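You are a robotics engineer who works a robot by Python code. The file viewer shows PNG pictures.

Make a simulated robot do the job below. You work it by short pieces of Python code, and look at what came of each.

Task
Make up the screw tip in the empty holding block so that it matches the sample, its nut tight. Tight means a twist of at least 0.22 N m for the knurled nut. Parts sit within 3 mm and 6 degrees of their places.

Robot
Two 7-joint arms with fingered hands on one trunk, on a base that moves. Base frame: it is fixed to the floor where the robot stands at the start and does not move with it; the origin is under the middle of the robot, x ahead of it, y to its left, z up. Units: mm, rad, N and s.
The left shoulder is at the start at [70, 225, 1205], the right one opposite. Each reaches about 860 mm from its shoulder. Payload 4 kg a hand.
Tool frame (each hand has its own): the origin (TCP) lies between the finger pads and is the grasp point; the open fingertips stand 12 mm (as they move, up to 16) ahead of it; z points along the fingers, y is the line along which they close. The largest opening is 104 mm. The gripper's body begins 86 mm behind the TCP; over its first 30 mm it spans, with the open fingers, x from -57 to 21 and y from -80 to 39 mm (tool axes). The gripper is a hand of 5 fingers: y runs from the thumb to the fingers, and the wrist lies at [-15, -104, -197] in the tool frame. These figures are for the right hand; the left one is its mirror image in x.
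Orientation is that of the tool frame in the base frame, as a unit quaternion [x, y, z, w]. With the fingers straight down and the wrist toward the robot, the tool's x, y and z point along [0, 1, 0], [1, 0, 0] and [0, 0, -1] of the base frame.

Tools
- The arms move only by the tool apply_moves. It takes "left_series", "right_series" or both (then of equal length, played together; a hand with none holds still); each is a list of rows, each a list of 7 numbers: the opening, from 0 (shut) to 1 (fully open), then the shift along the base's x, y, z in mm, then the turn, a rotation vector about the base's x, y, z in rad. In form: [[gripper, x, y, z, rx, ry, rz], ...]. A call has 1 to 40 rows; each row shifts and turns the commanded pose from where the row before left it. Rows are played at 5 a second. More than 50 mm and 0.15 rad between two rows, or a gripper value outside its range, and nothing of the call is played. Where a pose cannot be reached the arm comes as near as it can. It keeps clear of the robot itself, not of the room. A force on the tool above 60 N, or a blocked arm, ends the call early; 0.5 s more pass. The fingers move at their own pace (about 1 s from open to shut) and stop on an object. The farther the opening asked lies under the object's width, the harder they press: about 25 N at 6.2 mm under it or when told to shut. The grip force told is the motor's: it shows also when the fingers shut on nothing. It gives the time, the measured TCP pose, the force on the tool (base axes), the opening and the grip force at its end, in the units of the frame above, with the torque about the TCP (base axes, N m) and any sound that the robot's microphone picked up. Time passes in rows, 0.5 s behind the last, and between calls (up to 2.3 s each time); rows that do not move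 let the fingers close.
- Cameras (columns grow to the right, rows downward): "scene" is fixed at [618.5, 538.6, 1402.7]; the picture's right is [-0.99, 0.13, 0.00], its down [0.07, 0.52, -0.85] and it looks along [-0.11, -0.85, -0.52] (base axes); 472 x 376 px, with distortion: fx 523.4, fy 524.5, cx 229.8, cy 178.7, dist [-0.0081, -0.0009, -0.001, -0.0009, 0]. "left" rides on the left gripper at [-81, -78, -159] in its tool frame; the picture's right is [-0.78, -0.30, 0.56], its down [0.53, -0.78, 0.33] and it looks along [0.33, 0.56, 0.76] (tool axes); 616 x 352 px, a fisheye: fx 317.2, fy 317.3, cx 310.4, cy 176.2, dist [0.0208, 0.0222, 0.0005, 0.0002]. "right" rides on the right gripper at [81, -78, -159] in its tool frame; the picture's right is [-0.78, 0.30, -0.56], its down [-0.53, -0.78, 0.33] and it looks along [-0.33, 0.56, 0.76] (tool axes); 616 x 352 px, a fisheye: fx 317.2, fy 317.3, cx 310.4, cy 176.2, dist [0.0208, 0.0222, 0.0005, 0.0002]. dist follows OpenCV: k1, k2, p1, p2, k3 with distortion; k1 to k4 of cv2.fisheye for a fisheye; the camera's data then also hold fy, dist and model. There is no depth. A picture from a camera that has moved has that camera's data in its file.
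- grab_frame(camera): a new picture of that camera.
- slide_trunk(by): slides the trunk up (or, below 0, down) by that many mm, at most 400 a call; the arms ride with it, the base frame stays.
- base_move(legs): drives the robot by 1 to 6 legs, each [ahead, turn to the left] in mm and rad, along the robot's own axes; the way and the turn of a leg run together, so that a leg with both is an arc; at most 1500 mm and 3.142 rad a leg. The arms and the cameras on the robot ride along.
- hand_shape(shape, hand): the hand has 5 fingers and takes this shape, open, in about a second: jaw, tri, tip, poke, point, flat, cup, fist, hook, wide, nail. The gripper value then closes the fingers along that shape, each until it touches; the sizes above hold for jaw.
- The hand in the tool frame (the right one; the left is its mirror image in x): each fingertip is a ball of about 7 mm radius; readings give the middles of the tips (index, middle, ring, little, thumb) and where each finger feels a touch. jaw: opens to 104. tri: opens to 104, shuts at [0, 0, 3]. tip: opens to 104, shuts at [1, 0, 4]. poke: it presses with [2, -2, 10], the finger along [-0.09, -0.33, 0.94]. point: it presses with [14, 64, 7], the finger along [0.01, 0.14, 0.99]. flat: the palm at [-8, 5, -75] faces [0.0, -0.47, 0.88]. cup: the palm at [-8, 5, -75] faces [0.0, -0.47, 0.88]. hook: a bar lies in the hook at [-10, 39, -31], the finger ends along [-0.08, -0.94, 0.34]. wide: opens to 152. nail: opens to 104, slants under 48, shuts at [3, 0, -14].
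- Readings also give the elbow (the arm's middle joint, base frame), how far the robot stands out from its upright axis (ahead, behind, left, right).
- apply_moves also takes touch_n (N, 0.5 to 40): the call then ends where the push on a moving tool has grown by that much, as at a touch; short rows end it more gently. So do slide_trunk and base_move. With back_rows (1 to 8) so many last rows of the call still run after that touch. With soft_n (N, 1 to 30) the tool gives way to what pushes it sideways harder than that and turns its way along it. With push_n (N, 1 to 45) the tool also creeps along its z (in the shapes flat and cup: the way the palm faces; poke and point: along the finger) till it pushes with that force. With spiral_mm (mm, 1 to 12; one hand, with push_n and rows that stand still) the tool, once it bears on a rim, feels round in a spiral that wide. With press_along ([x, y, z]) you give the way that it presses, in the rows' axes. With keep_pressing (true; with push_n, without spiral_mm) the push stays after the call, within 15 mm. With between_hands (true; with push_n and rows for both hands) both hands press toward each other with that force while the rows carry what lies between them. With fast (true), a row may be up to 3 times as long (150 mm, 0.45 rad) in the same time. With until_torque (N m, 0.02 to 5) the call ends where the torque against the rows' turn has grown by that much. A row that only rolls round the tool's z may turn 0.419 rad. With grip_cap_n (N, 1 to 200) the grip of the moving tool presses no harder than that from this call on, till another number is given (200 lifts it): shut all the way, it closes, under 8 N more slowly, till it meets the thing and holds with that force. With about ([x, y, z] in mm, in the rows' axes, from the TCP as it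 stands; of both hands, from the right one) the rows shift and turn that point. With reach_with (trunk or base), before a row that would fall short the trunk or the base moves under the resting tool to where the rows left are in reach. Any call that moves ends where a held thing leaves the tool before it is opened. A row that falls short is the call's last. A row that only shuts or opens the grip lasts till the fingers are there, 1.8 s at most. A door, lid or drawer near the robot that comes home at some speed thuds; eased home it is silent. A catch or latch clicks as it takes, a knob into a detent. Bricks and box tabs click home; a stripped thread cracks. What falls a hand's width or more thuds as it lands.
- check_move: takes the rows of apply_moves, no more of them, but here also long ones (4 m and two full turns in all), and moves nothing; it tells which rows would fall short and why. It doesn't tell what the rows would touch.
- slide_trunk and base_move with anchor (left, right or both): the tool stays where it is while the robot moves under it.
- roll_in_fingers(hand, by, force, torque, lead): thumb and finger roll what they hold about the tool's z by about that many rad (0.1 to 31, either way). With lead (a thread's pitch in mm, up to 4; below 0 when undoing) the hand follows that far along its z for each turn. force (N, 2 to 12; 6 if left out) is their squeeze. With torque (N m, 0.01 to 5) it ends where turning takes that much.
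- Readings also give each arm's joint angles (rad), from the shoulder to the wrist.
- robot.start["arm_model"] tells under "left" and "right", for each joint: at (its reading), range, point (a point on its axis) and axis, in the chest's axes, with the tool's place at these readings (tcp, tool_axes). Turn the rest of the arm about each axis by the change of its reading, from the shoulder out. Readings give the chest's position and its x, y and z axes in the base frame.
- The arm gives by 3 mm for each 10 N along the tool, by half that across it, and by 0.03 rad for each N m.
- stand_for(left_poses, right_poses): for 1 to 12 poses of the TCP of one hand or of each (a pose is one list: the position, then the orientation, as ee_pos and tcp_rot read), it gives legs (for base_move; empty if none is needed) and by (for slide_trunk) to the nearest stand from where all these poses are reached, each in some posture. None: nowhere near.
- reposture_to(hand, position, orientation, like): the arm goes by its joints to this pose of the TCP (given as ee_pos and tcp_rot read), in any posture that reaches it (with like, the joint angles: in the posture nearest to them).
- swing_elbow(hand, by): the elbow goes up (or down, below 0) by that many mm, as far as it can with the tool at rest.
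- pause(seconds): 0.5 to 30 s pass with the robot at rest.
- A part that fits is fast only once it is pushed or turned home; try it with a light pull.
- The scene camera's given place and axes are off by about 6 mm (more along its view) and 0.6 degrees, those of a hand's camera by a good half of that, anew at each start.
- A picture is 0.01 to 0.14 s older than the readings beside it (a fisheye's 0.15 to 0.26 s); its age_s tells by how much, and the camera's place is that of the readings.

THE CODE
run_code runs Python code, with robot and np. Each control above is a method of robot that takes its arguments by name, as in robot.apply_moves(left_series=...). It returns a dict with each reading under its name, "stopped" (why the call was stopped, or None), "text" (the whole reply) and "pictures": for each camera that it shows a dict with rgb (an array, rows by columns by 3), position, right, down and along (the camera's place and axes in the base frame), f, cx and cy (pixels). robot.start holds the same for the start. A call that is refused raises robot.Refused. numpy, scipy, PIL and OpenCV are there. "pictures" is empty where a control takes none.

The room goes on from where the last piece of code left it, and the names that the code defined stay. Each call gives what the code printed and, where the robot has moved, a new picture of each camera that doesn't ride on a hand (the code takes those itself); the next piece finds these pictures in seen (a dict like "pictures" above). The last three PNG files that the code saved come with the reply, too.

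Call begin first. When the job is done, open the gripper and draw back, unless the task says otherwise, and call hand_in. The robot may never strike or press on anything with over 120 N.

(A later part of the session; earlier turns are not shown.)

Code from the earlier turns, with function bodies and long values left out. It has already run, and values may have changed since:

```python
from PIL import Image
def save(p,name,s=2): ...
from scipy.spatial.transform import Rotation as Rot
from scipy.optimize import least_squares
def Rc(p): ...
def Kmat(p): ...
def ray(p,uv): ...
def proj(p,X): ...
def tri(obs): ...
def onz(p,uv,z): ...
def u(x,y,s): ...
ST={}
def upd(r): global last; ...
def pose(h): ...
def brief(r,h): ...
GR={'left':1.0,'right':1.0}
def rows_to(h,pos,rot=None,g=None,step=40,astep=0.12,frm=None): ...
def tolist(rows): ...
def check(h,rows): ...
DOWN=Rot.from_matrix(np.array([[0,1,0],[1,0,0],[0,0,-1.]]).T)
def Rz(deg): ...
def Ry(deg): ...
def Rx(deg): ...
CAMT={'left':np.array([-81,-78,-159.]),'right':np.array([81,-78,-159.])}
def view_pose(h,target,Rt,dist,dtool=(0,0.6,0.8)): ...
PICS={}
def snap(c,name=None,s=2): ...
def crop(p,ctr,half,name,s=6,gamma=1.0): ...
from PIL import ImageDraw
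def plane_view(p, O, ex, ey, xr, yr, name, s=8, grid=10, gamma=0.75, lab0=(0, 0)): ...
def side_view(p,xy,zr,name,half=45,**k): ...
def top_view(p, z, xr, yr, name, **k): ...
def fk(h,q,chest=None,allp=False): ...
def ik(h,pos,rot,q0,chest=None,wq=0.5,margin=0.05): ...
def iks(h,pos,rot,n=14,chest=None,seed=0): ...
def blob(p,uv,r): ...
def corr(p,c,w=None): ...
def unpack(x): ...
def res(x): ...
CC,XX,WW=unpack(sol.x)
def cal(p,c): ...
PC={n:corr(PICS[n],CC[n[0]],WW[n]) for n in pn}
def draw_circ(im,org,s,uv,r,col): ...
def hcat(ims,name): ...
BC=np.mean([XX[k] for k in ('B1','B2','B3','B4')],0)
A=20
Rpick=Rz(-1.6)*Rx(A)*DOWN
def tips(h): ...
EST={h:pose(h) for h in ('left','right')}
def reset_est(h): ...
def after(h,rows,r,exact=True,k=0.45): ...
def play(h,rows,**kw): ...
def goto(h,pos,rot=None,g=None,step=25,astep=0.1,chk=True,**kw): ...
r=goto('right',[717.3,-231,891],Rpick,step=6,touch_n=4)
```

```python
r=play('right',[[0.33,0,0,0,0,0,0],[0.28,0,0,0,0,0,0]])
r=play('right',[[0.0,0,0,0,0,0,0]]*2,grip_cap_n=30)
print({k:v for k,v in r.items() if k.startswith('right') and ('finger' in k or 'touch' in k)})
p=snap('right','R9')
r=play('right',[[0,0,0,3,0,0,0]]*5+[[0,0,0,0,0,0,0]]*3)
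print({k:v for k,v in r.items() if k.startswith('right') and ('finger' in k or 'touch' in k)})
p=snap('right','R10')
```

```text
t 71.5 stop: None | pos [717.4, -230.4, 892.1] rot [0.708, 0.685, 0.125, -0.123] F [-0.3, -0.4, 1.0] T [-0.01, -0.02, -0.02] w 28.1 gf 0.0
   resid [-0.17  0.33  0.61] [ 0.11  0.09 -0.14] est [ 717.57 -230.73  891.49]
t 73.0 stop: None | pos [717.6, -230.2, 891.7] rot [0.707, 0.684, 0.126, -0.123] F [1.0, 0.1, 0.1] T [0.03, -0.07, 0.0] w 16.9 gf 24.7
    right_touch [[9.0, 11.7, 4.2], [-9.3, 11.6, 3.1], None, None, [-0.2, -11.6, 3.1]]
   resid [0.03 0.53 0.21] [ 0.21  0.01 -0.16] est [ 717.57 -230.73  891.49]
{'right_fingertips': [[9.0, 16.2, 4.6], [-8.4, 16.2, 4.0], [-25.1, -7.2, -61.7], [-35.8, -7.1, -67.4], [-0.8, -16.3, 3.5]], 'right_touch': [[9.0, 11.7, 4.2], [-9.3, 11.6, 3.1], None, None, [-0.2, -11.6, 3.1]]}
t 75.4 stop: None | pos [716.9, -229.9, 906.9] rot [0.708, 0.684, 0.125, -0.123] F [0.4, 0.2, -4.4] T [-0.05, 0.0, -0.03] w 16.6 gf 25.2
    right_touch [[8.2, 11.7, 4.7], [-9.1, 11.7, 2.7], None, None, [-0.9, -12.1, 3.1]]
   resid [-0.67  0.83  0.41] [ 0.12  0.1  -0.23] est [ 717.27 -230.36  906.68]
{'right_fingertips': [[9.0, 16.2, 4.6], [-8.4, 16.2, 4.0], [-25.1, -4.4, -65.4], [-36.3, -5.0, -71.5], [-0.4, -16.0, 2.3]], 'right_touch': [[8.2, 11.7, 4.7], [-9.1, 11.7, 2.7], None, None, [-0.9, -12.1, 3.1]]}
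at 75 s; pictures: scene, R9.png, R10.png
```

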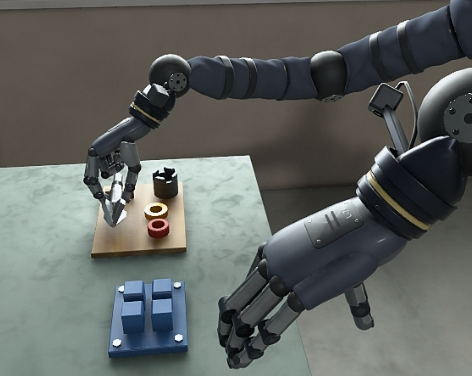

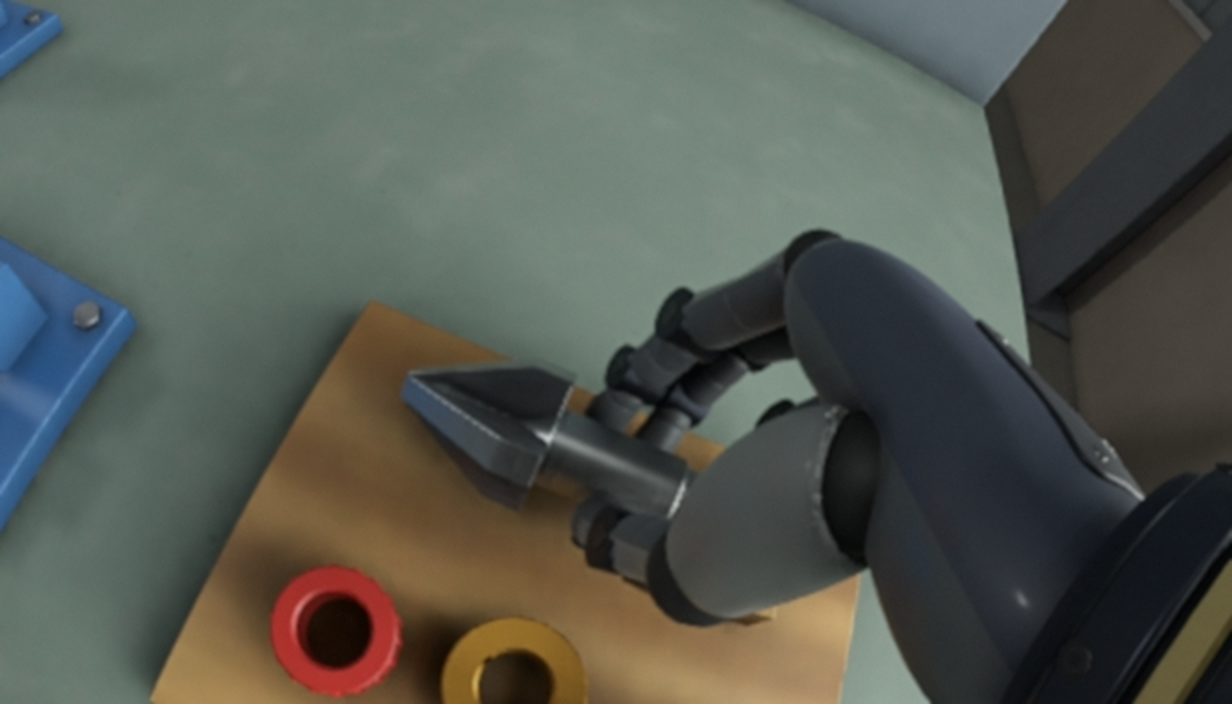

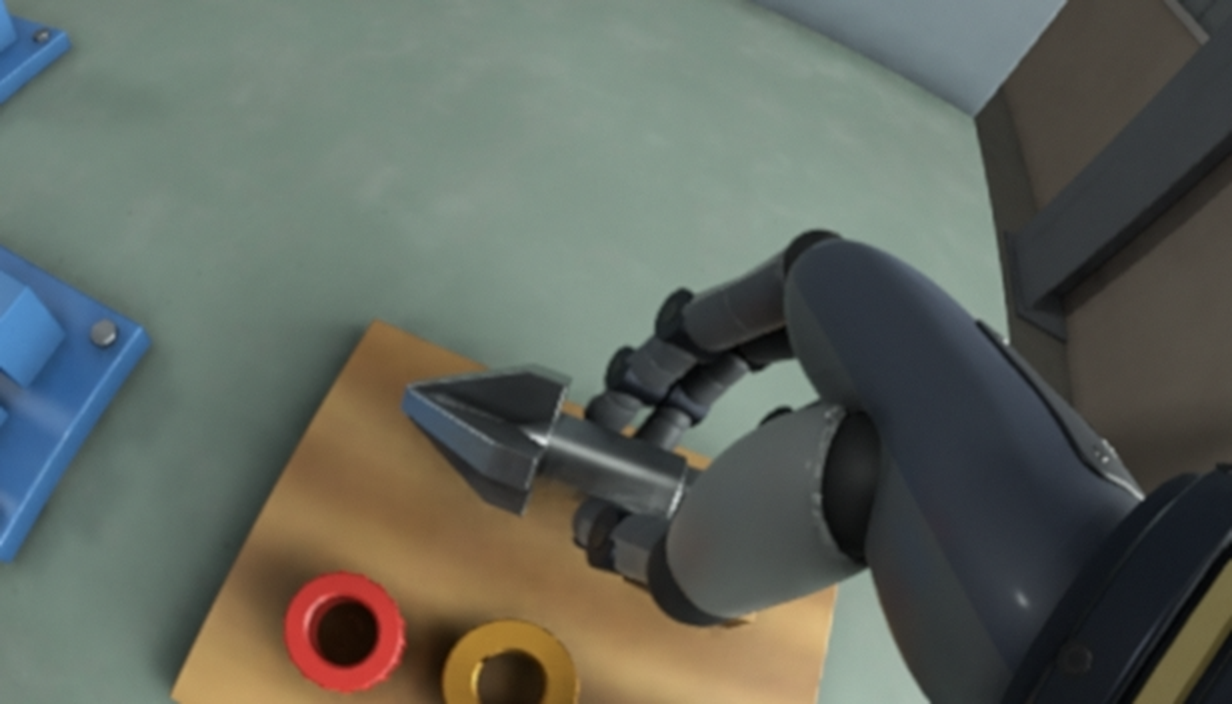

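```python
r=upd(robot.hand_shape(shape='fist',hand='left')); reset_est('left')
ROBS=Rz(-30)*Ry(-25)*DOWN
goto('left',[620,270,1020],Rz(-20)*Ry(-15)*DOWN)
goto('left',[685,235,945],ROBS,touch_n=6)
goto('right',[715,-225,965],Rpick,step=10)
Rmid=Rz(20)*Rx(-45+A)*DOWN
goto('right',[690,-140,990],Rmid,step=12,astep=0.06)
print(ST['right_touch'])
```

```text
t 78.7 stop: None | pos [621.8, 270.9, 1019.6] rot [0.812, 0.569, 0.075, 0.104] F [-0.2, -0.3, 0.0] T [-0.01, 0.0, -0.02] w 0.0 gf 0.0
    right_touch [[7.4, 12.3, 4.8], [-9.1, 11.6, 2.9], None, None, [-1.1, -11.9, 2.9]]
   resid [ 1.8  0.9 -0.4] [0.28 0.18 0.07] est [ 620.81  270.4  1019.82]
t 83.5 stop: None | pos [685.0, 235.4, 944.8] rot [0.846, 0.487, 0.111, 0.187] F [0.2, 0.1, -0.8] T [0.0, -0.03, 0.02] w 0.0 gf 0.1
    right_touch [[8.0, 12.0, 5.3], [-9.7, 11.1, 2.2], None, None, [0.0, -11.6, 2.8]]
   resid [ 0.   0.4 -0.2] [ 0.22 -0.26 -0.07] est [685.   235.18 944.91]
t 85.2 stop: None | pos [713.1, -225.2, 964.1] rot [0.706, 0.687, 0.123, -0.123] F [0.7, -0.5, -3.1] T [-0.02, 0.02, 0.0] w 16.5 gf 25.7
    right_touch [[8.6, 12.4, 4.6], [-9.6, 10.9, 2.5], None, None, [0.1, -11.5, 3.4]]
   resid [-1.9 -0.2 -0.9] [0.03 0.27 0.08] est [ 714.15 -225.09  964.6 ]
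t 88.6 stop: None | pos [691.2, -140.4, 989.7] rot [0.559, 0.801, -0.126, 0.177] F [0.5, 0.3, -3.7] T [-0.01, 0.0, -0.01] w 15.6 gf 25.0
    right_touch [[8.6, 10.8, 5.4], [-9.0, 11.2, 3.2], None, None, [-0.6, -12.3, 2.7]]
   resid [ 1.2 -0.4 -0.3] [-0.15  0.19  0.13] est [ 690.54 -140.18  989.87]
[[8.6, 10.8, 5.4], [-9.0, 11.2, 3.2], None, None, [-0.6, -12.3, 2.7]]
at 89 s; pictures: scene
```

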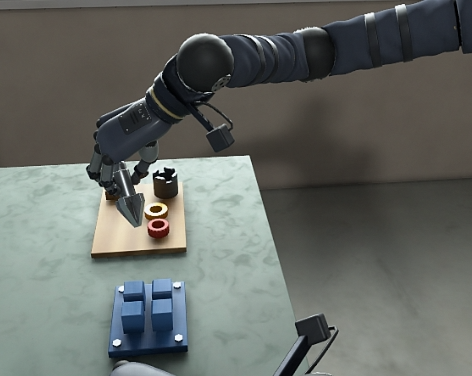

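```python
Rfin=Rz(43.3)*Rx(-90+A)*DOWN
goto('right',[664,-40,1000],Rfin,step=12,astep=0.06)
goto('right',[664,11,995],Rfin,step=10)
pr=snap('right','R11'); pl=snap('left','L11'); ps=snap('scene','S11',0)
crop(ps,[664,11,940],(70,70),'c1.png',6)
```

```text
t 92.1 stop: None | pos [665.0, -40.1, 1001.9] rot [0.325, 0.754, -0.226, 0.525] F [0.6, 0.5, -3.1] T [0.01, 0.07, -0.02] w 15.6 gf 25.0
    right_touch [[9.2, 11.4, 5.5], [-9.3, 11.0, 3.1], None, None, [0.4, -12.1, 3.2]]
   resid [ 1.  -0.1  1.9] [0.24 0.2  0.08] est [ 664.45  -40.05 1000.85]
t 93.8 stop: None | pos [662.4, 11.8, 995.4] rot [0.325, 0.752, -0.227, 0.527] F [0.5, 0.1, -2.7] T [-0.01, 0.0, -0.03] w 15.6 gf 24.4
    right_touch [[8.9, 11.6, 4.4], [-8.9, 11.0, 4.0], None, None, [-0.5, -11.5, 3.0]]
   resid [-1.6  0.8  0.4] [ 0.03 -0.06 -0.  ] est [663.28  11.36 995.18]
c1.png origin 74 204 scale 6
at 94 s; pictures: scene, R11.png, L11.png, c1.png
```

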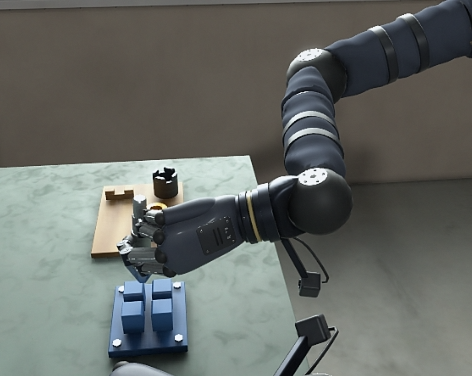

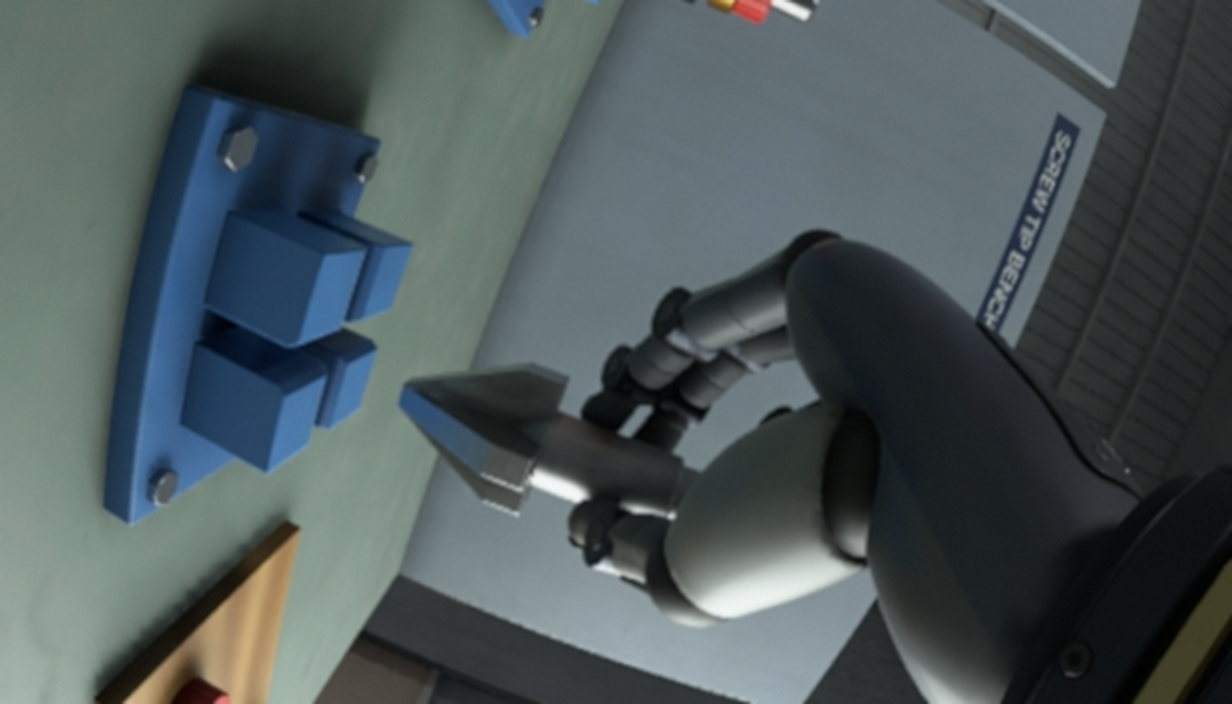

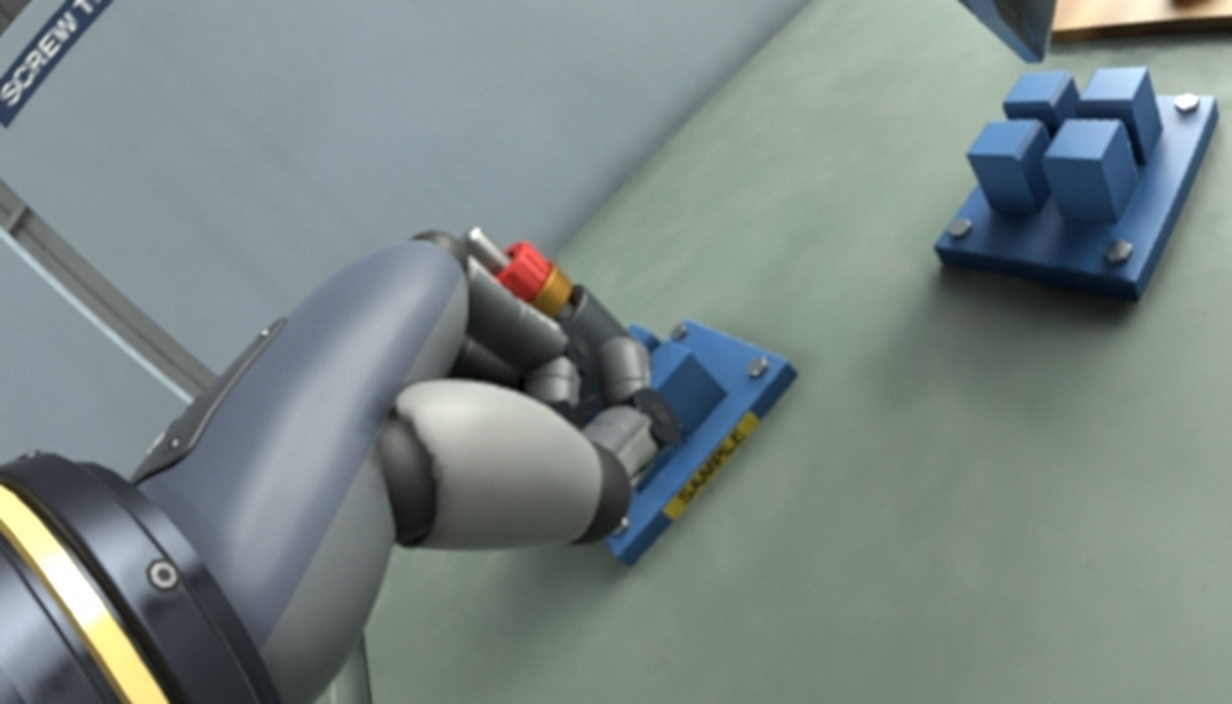

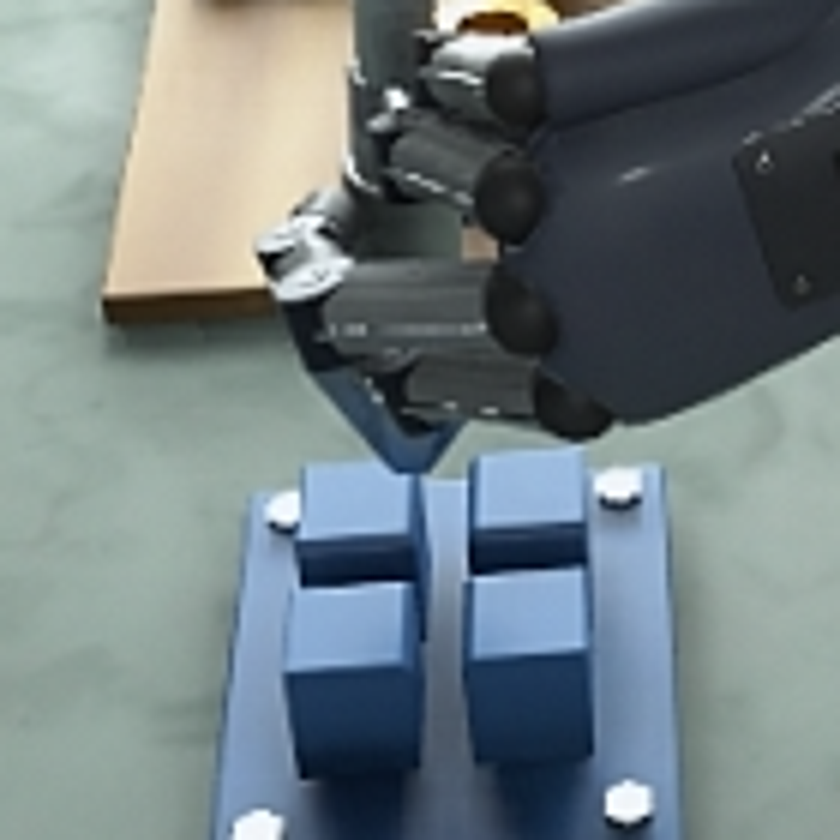

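```python
def circ(r,z,n=48): 
    a=np.linspace(0,2*np.pi,n+1); return np.c_[r*np.cos(a),r*np.sin(a),np.full(n+1,z)]
def body_lines(tipr=3,R=22,t=5,s1=30,s2=45):
    Ls=[]
    for k in range(4):
        Q=Rz(90*k)
        for sg in (-1,1): Ls.append(Q.apply(np.array([[tipr,sg*t,0],[R,sg*t,s1],[R,sg*t,s2],[11,sg*t,s2]],float)))
        for r_,s in ((tipr,0),(R,s1),(R,s2)): Ls.append(Q.apply(np.array([[r_,-t,s],[r_,t,s]],float)))
    Ls+=[circ(12,s2),circ(12,87),circ(8,135)]
    return Ls
def block_lines():
    Ls=[]
    for sx in(-1,1):
        for sy in(-1,1):
            Ls.append(np.array([[sx*7.5,sy*7.5,904],[sx*32,sy*7.5,904],[sx*32,sy*32,904],[sx*7.5,sy*32,904],[sx*7.5,sy*7.5,904]]))
            Ls.append(np.array([[sx*32,sy*32,904],[sx*32,sy*32,871]]))
            Ls.append(circ(4.8,875,12)+[sx*39,sy*49.2,0])
    return [Rz(-1.7).apply(l)+[BC[0],BC[1],0] for l in Ls]
def place(Ls,pos,rot): return [rot.apply(l)+pos for l in Ls]
def overlay(p,sets,ctr,half,name=None,s=6,gamma=0.65):
    if len(ctr)==3: ctr=proj(p,ctr)
    x,y=int(round(ctr[0])),int(round(ctr[1])); hx,hy=(half,half) if np.isscalar(half) else half
    a=(255*(p['rgb']/255.)**gamma).astype(np.uint8)
    im=Image.fromarray(a).crop((x-hx,y-hy,x+hx,y+hy)).resize((2*hx*s,2*hy*s),Image.BICUBIC); d=ImageDraw.Draw(im)
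    for Ls,col in sets:
        for l in Ls:
            if len(l)<10: l=np.concatenate([np.linspace(l[i],l[i+1],6) for i in range(len(l)-1)])
            uv=(proj(p,l)-[x-hx,y-hy]+.5)*s; d.line([tuple(q) for q in uv],fill=col)
    print('origin',x-hx,y-hy,'scale',s)
    if name: im.save(name)
    return im
Rb0=Rz(-1.6)*Rx(90)*Rz(45); Pb0=np.array([719,-163,889.3])
P8=np.array([717.57,-230.73,891.49])
# predicted pose in the hand
Pt=Rpick.inv().apply(Pb0-P8); Rt_=Rpick.inv()*Rb0
P_,R_=pose('right'); Pb=P_+R_.apply(Pt); Rb=R_*Rt_; print(Pb,Rb.as_euler('xyz',degrees=True))
hcat([overlay(cal(PICS['R8'],'r'),[(place(body_lines(),Pb0,Rb0),'lime')],(270,222),(80,55),s=5),
overlay(cal(PICS['R11'],'r'),[(place(body_lines(),Pb,Rb),'lime')],(270,222),(80,55),s=5)],'c1.png')
overlay(cal(PICS['R11'],'r'),[(block_lines(),'yellow')],(135,155),(90,110),'c2.png',s=4)
hcat([overlay(cal(PICS['L11'],'l'),[(block_lines(),'yellow'),(place(body_lines(),Pb,Rb),'lime')],(540,75),(75,75),s=5),
overlay(cal(PICS['S11'],'s'),[(block_lines(),'yellow'),(place(body_lines(),Pb,Rb),'lime')],(145,285),(60,75),s=5)],'c3.png')
```

```text
[663.64   9.93 927.66] [-0.06 -0.03 88.3 ]
origin 190 167 scale 5
origin 190 167 scale 5
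origin 45 45 scale 4
origin 465 0 scale 5
origin 85 210 scale 5
at 94 s; pictures: c1.png, c2.png, c3.png
```

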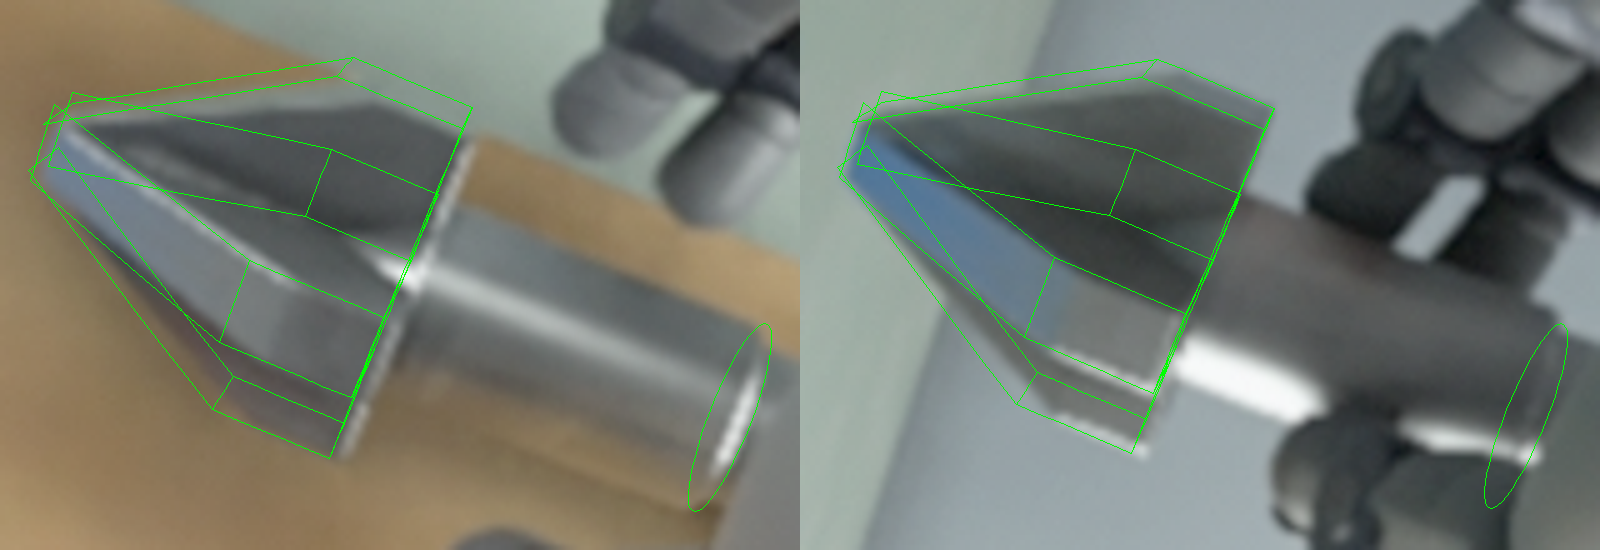

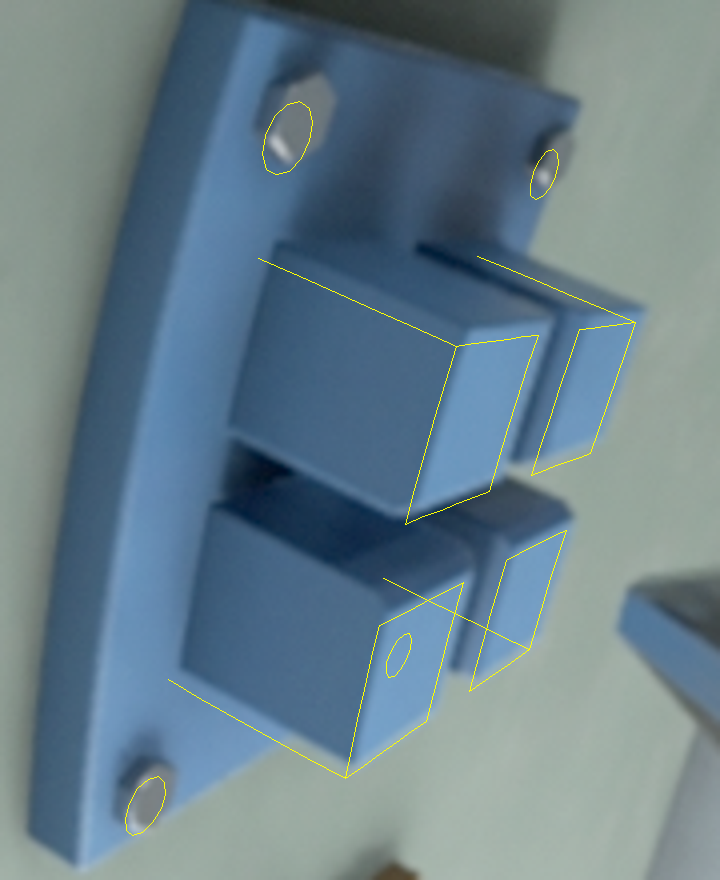

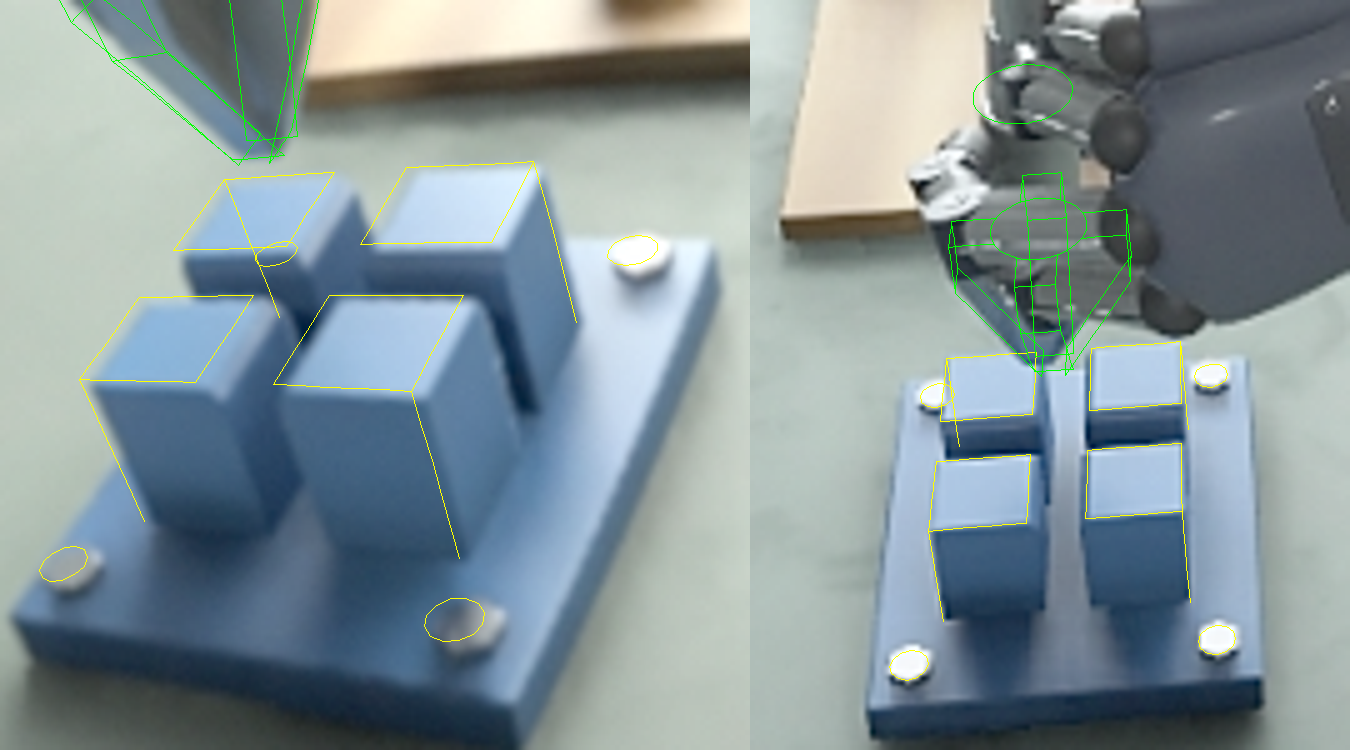

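```python
def bp(x,y,z): return Rz(-1.7).apply([x,y,z])+[BC[0],BC[1],0]
BF=dict(B1=XX['B1'],B2=XX['B2'],B3=XX['B3'],B4=XX['B4'],P1=bp(-32,32,904),P2=bp(-32,-32,904),P3=bp(32,32,904),P4=bp(32,-32,904))
def px(x,y,org,s): return np.array([x/s+org[0]-.5,y/s+org[1]-.5])
def register(p,feats,sp=1.2,sr=0.004):
    X=np.array([f[0] for f in feats]); U=np.array([f[1] for f in feats])
    f=lambda w: np.r_[((proj(corr(p,np.zeros(6),w),X)-U)/0.4).ravel(),w[:3]/sp,w[3:]/sr]
    s=least_squares(f,np.zeros(6),x_scale=[1,1,1,.003,.003,.003]); print('reg',s.x[:3],np.degrees(s.x[3:]),'rms px',0.4*np.sqrt(np.mean(s.fun[:-6]**2)))
    return corr(p,np.zeros(6),s.x)
o=(45,45); r11=register(cal(PICS['R11'],'r'),[(BF[k],px(*v,o,4)) for k,v in dict(B1=(298,118),B3=(553,157),B2=(152,791),P1=(467,330),P3=(645,308),P2=(357,762),P4=(538,637)).items()])
o=(465,0); l11=register(cal(PICS['L11'],'l'),[(BF[k],px(*v,o,5)) for k,v in dict(B1=(468,622),B3=(73,567),B2=(641,253),P1=(419,395),P3=(92,383),P2=(541,165)).items()])
s11=PC['S0']|{'rgb':PICS['S11']['rgb']}
print(tri([(r11,px(60,148,(190,167),5)),(l11,px(265,148,(465,0),5)),(s11,px(297,362,(85,210),5))]))
hcat([side_view(r11,BC[:2],(880,1030),None,half=35,s=6),side_view(l11,BC[:2],(880,1030),None,half=35,s=6),side_view(s11,BC[:2],(880,1080),None,half=45,s=4.5)],'c1.png')
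```

```text
reg [-0.08 -1.65 -0.79] [-0.08 -0.02 -0.36] rms px 0.3382210530908912
reg [0.4  0.78 0.83] [ 0.02 -0.21  0.03] rms px 0.2778739742130908
(array([666.53,   5.43, 926.04]), [array([-0.1, -2.5]), array([ 1.5, -0.2]), array([-0.6, -0.9])])
at 94 s; pictures: c1.png
```

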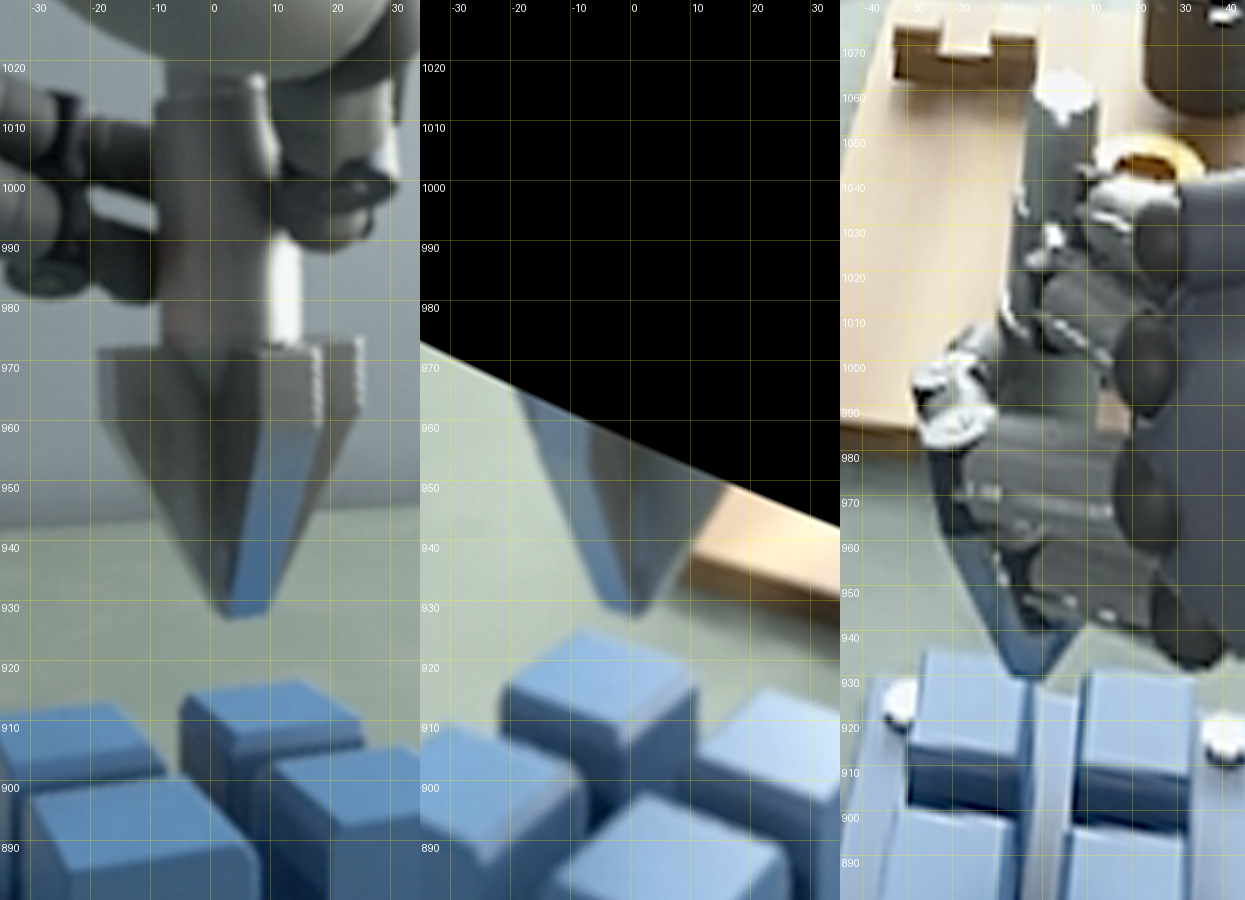

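```python
P_,R_=EST['right']
Rn=Rot.from_rotvec(np.radians(4.8)*np.array([0.67,0.74,0]))*R_
goto('right',P_+[0.3,2.5,-13],Rn,step=5,astep=0.03,touch_n=3)
ROBS=Rz(-42)*Ry(-33)*DOWN
goto('left',[692,195,945],ROBS,touch_n=6)
pr=snap('right','R12',0); pl=snap('left','L12'); ps=snap('scene','S12',0)
hcat([overlay(cal(pr,'r'),[(block_lines(),'yellow')],bp(-8,0,892),(90,110),s=4),overlay(cal(pl,'l'),[(block_lines(),'yellow')],bp(0,0,895),(88,88),s=5)],'c1.png')
```

```text
t 94.9 stop: None | pos [663.1, 11.7, 983.4] rot [0.332, 0.774, -0.216, 0.494] F [0.1, 0.6, -2.7] T [0.0, 0.02, 0.02] w 15.6 gf 25.4
    right_touch [[9.9, 10.8, 4.5], [-9.5, 10.6, 2.9], None, None, [0.2, -11.3, 2.9]]
   resid [-0.48 -2.16  1.22] [-0.03 -0.    0.02] est [663.36  12.89 982.73]
t 97.0 stop: None | pos [691.5, 196.5, 946.2] rot [0.875, 0.392, 0.115, 0.259] F [-0.7, -0.2, -1.0] T [0.01, 0.01, 0.0] w 0.0 gf 0.1
    right_touch [[7.8, 11.6, 5.5], [-10.2, 11.5, 2.3], None, None, [-0.9, -11.9, 3.0]]
   resid [-0.5  1.5  1.2] [-0.03  0.12  0.23] est [691.77 195.68 945.54]
origin 73 74 scale 4
origin 405 21 scale 5
at 97 s; pictures: scene, L12.png, c1.png
```

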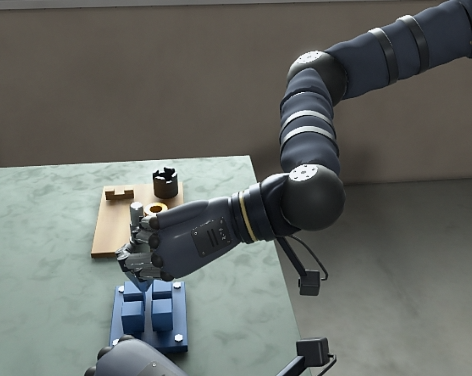

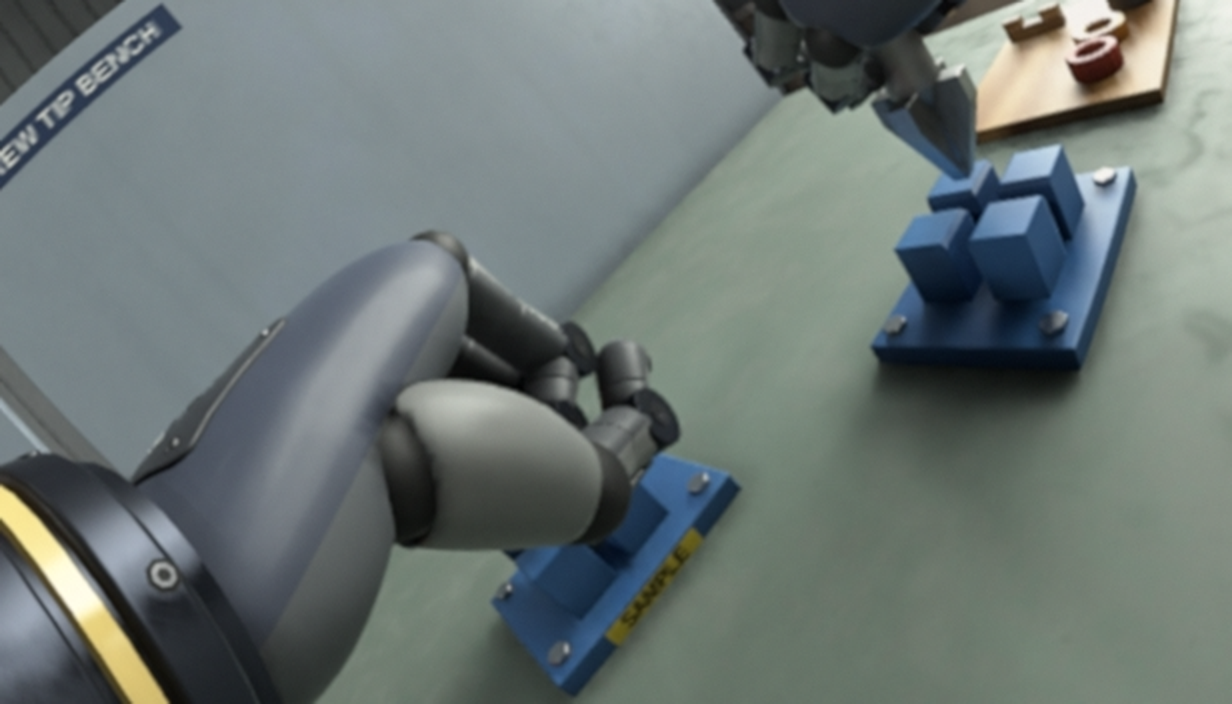

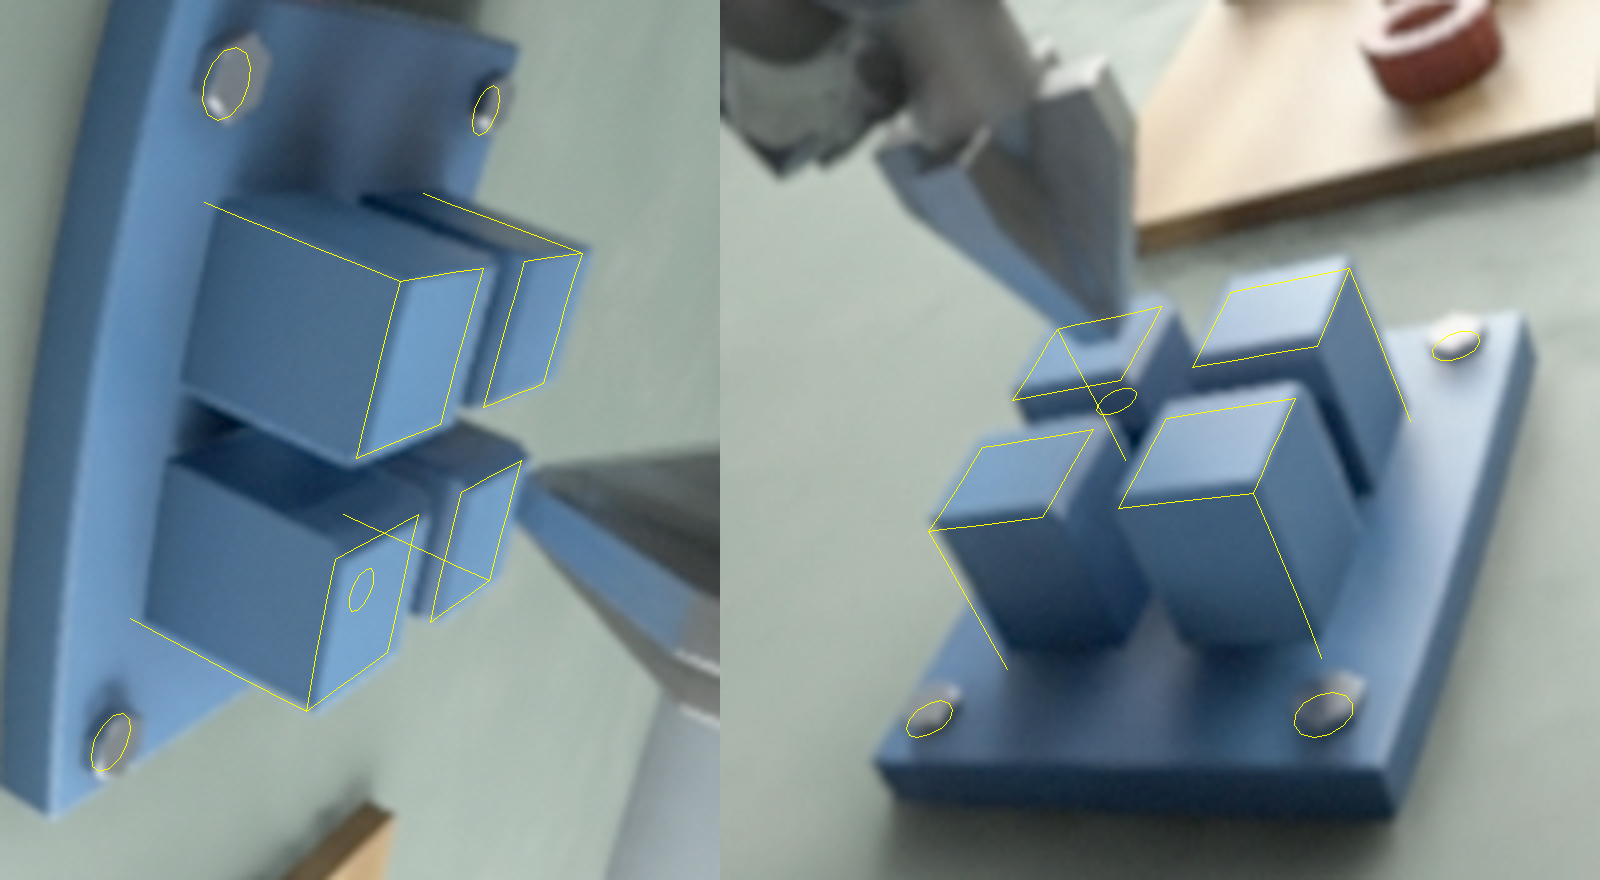

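```python
o=(73,74); r12=register(cal(PICS['R12'],'r'),[(BF[k],px(*v,o,4)) for k,v in dict(B1=(240,78),B3=(497,101),B2=(121,741),P1=(412,276),P3=(592,247),P2=(319,709),P4=(499,577)).items()])
o=(405,21); l12=register(cal(PICS['L12'],'l'),[(BF[k],px(v[0]-720,v[1],o,5)) for k,v in dict(B1=(1332,698),B3=(935,702),B2=(1455,329),P1=(1256,477),P3=(932,514),P2=(1347,254)).items()])
def scn(p): return PC['S0']|{'rgb':p['rgb']}
s12=scn(PICS['S12'])
hcat([side_view(r12,BC[:2],(880,1030),None,half=35,s=6,grid=5),side_view(l12,BC[:2],(880,1030),None,half=35,s=6,grid=5),side_view(s12,BC[:2],(880,1060),None,half=45,s=5,grid=5)],'c1.png')
print(r12['position'],l12['position'])
```

```text
reg [ 0.43 -0.58 -1.96] [-0.07 -0.02 -0.28] rms px 0.404584655751313
reg [ 0.53  1.73 -0.09] [ 0.35  0.06 -0.03] rms px 0.35871825506710253
[490.63  84.88 975.84] [ 526.44  236.33 1035.48]
at 97 s; pictures: c1.png
```

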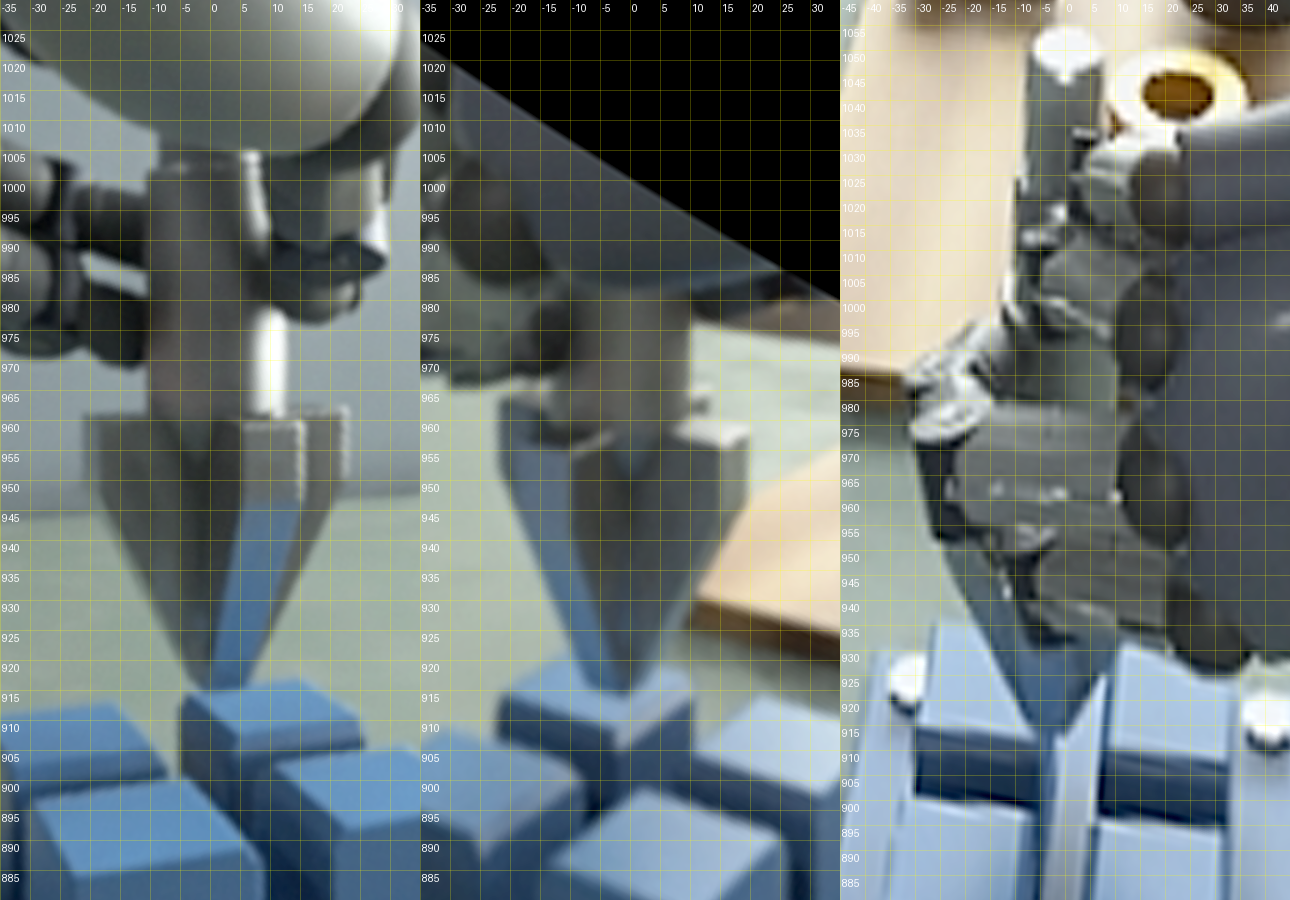

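```python
P_,R_=EST['right']
Rn=Rot.from_rotvec(np.radians(1.3)*np.array([0.67,0.74,0]))*R_
goto('right',P_+[-1.3,1.0,-3],Rn,step=5,astep=0.03,touch_n=3)
r=play('right',[[0,0,0,-2,0,0,0]]*17,touch_n=4)
r=play('right',[[0,0,0,0,0,0,0]]*3)
pr=snap('right','R13',2); pl=snap('left','L13',0)
hcat([side_view(cal(pr,'r'),BC[:2],(870,1000),None,half=45,s=6,grid=5),side_view(l12|{'rgb':pl['rgb']},BC[:2],(870,1000),None,half=45,s=6,grid=5)],'c1.png')
```

```text
t 97.7 stop: None | pos [662.3, 14.0, 981.8] rot [0.332, 0.78, -0.215, 0.485] F [-0.2, 0.1, -3.9] T [0.02, 0.02, 0.03] w 16.7 gf 25.1
    right_touch [[8.5, 12.0, 4.8], [-9.5, 11.0, 3.4], None, None, [-1.2, -12.0, 2.9]]
   resid [0.24 0.11 2.07] [-0.3   0.13  0.08] est [662.17  13.94 980.66]
t 101.6 stop: None | pos [661.6, 15.3, 944.9] rot [0.332, 0.78, -0.215, 0.485] F [-0.5, 0.4, -3.4] T [-0.01, 0.0, 0.01] w 16.5 gf 25.1
    right_touch [[7.2, 11.1, 5.1], [-8.6, 12.2, 2.9], None, None, [-0.7, -11.5, 2.8]]
   resid [-0.57  1.36 -1.76] [-0.17  0.07  0.04] est [661.91  14.55 945.87]
t 102.2 stop: None | pos [661.6, 15.4, 945.0] rot [0.332, 0.78, -0.215, 0.485] F [-0.8, -0.7, -2.9] T [0.03, 0.02, 0.02] w 16.5 gf 24.9
    right_touch [[7.4, 11.0, 5.0], [-8.9, 12.1, 3.0], None, None, [-0.6, -11.8, 3.4]]
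   resid [-0.31  0.85 -0.87] [-0.09  0.04  0.02] est [661.91  14.55 945.87]
at 102 s; pictures: scene, R13.png, c1.png
```

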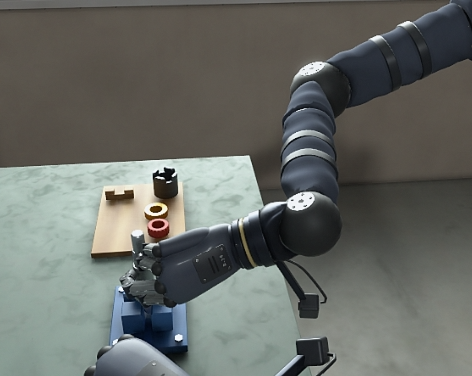

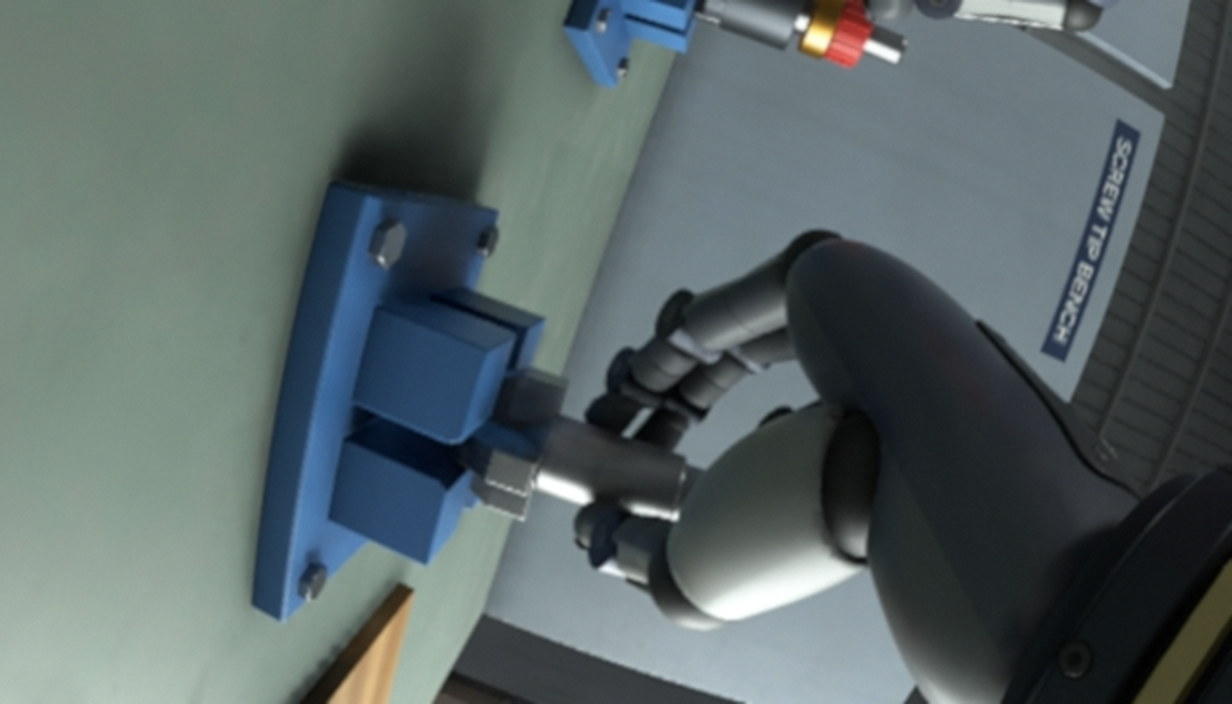

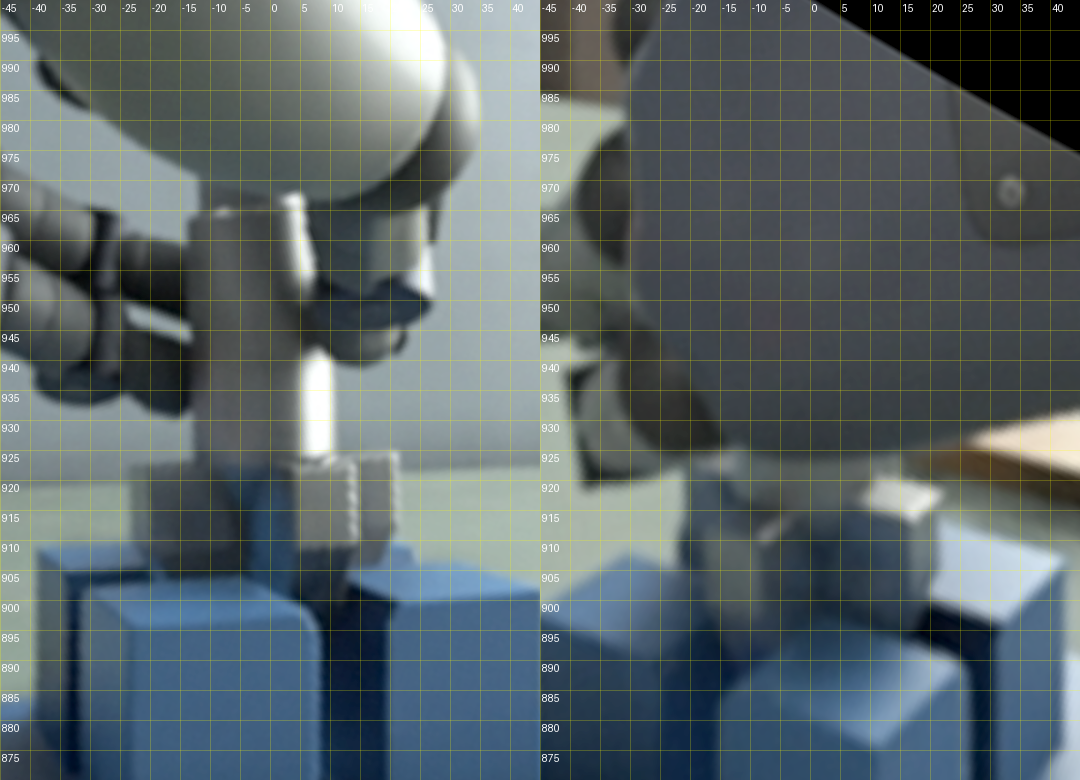

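```python
r=play('right',[[0,0,-0.05,-1,0,0,0]]*13,touch_n=4)
r=play('right',[[0,0,0,0,0,0,0]]*3)
pr=snap('right','R14',0)
side_view(cal(pr,'r'),BC[:2],(870,1000),'c1.png',half=45,s=6,grid=5)
```

```text
t 104.1 stop: stopped in row 7 (right hand): the force on the tool changed by as much as was asked; the commanded pose now lies on the row's line, as far along as the tool got | pos [660.7, 14.8, 942.1] rot [0.333, 0.779, -0.215, 0.485] F [-0.3, 1.4, -1.5] T [0.05, -0.02, 0.01] w 16.5 gf 24.9
    right_touch [[8.1, 11.1, 4.9], [-6.9, 11.9, 2.8], None, None, [0.4, -11.7, 2.9]]
   resid [-1.21  0.9   9.23] [-0.06 -0.04 -0.1 ] est [660.7  14.8 942.1]
t 104.8 stop: None | pos [660.8, 14.8, 942.2] rot [0.333, 0.779, -0.215, 0.485] F [-1.4, 0.5, -0.7] T [0.06, 0.02, -0.05] w 16.5 gf 24.9
    right_touch [[8.4, 11.9, 5.1], [-7.4, 11.6, 2.9], None, None, [-0.7, -12.8, 3.4]]
   resid [0.1 0.  0.1] [0. 0. 0.] est [660.7  14.8 942.1]
at 105 s; pictures: scene, c1.png
```

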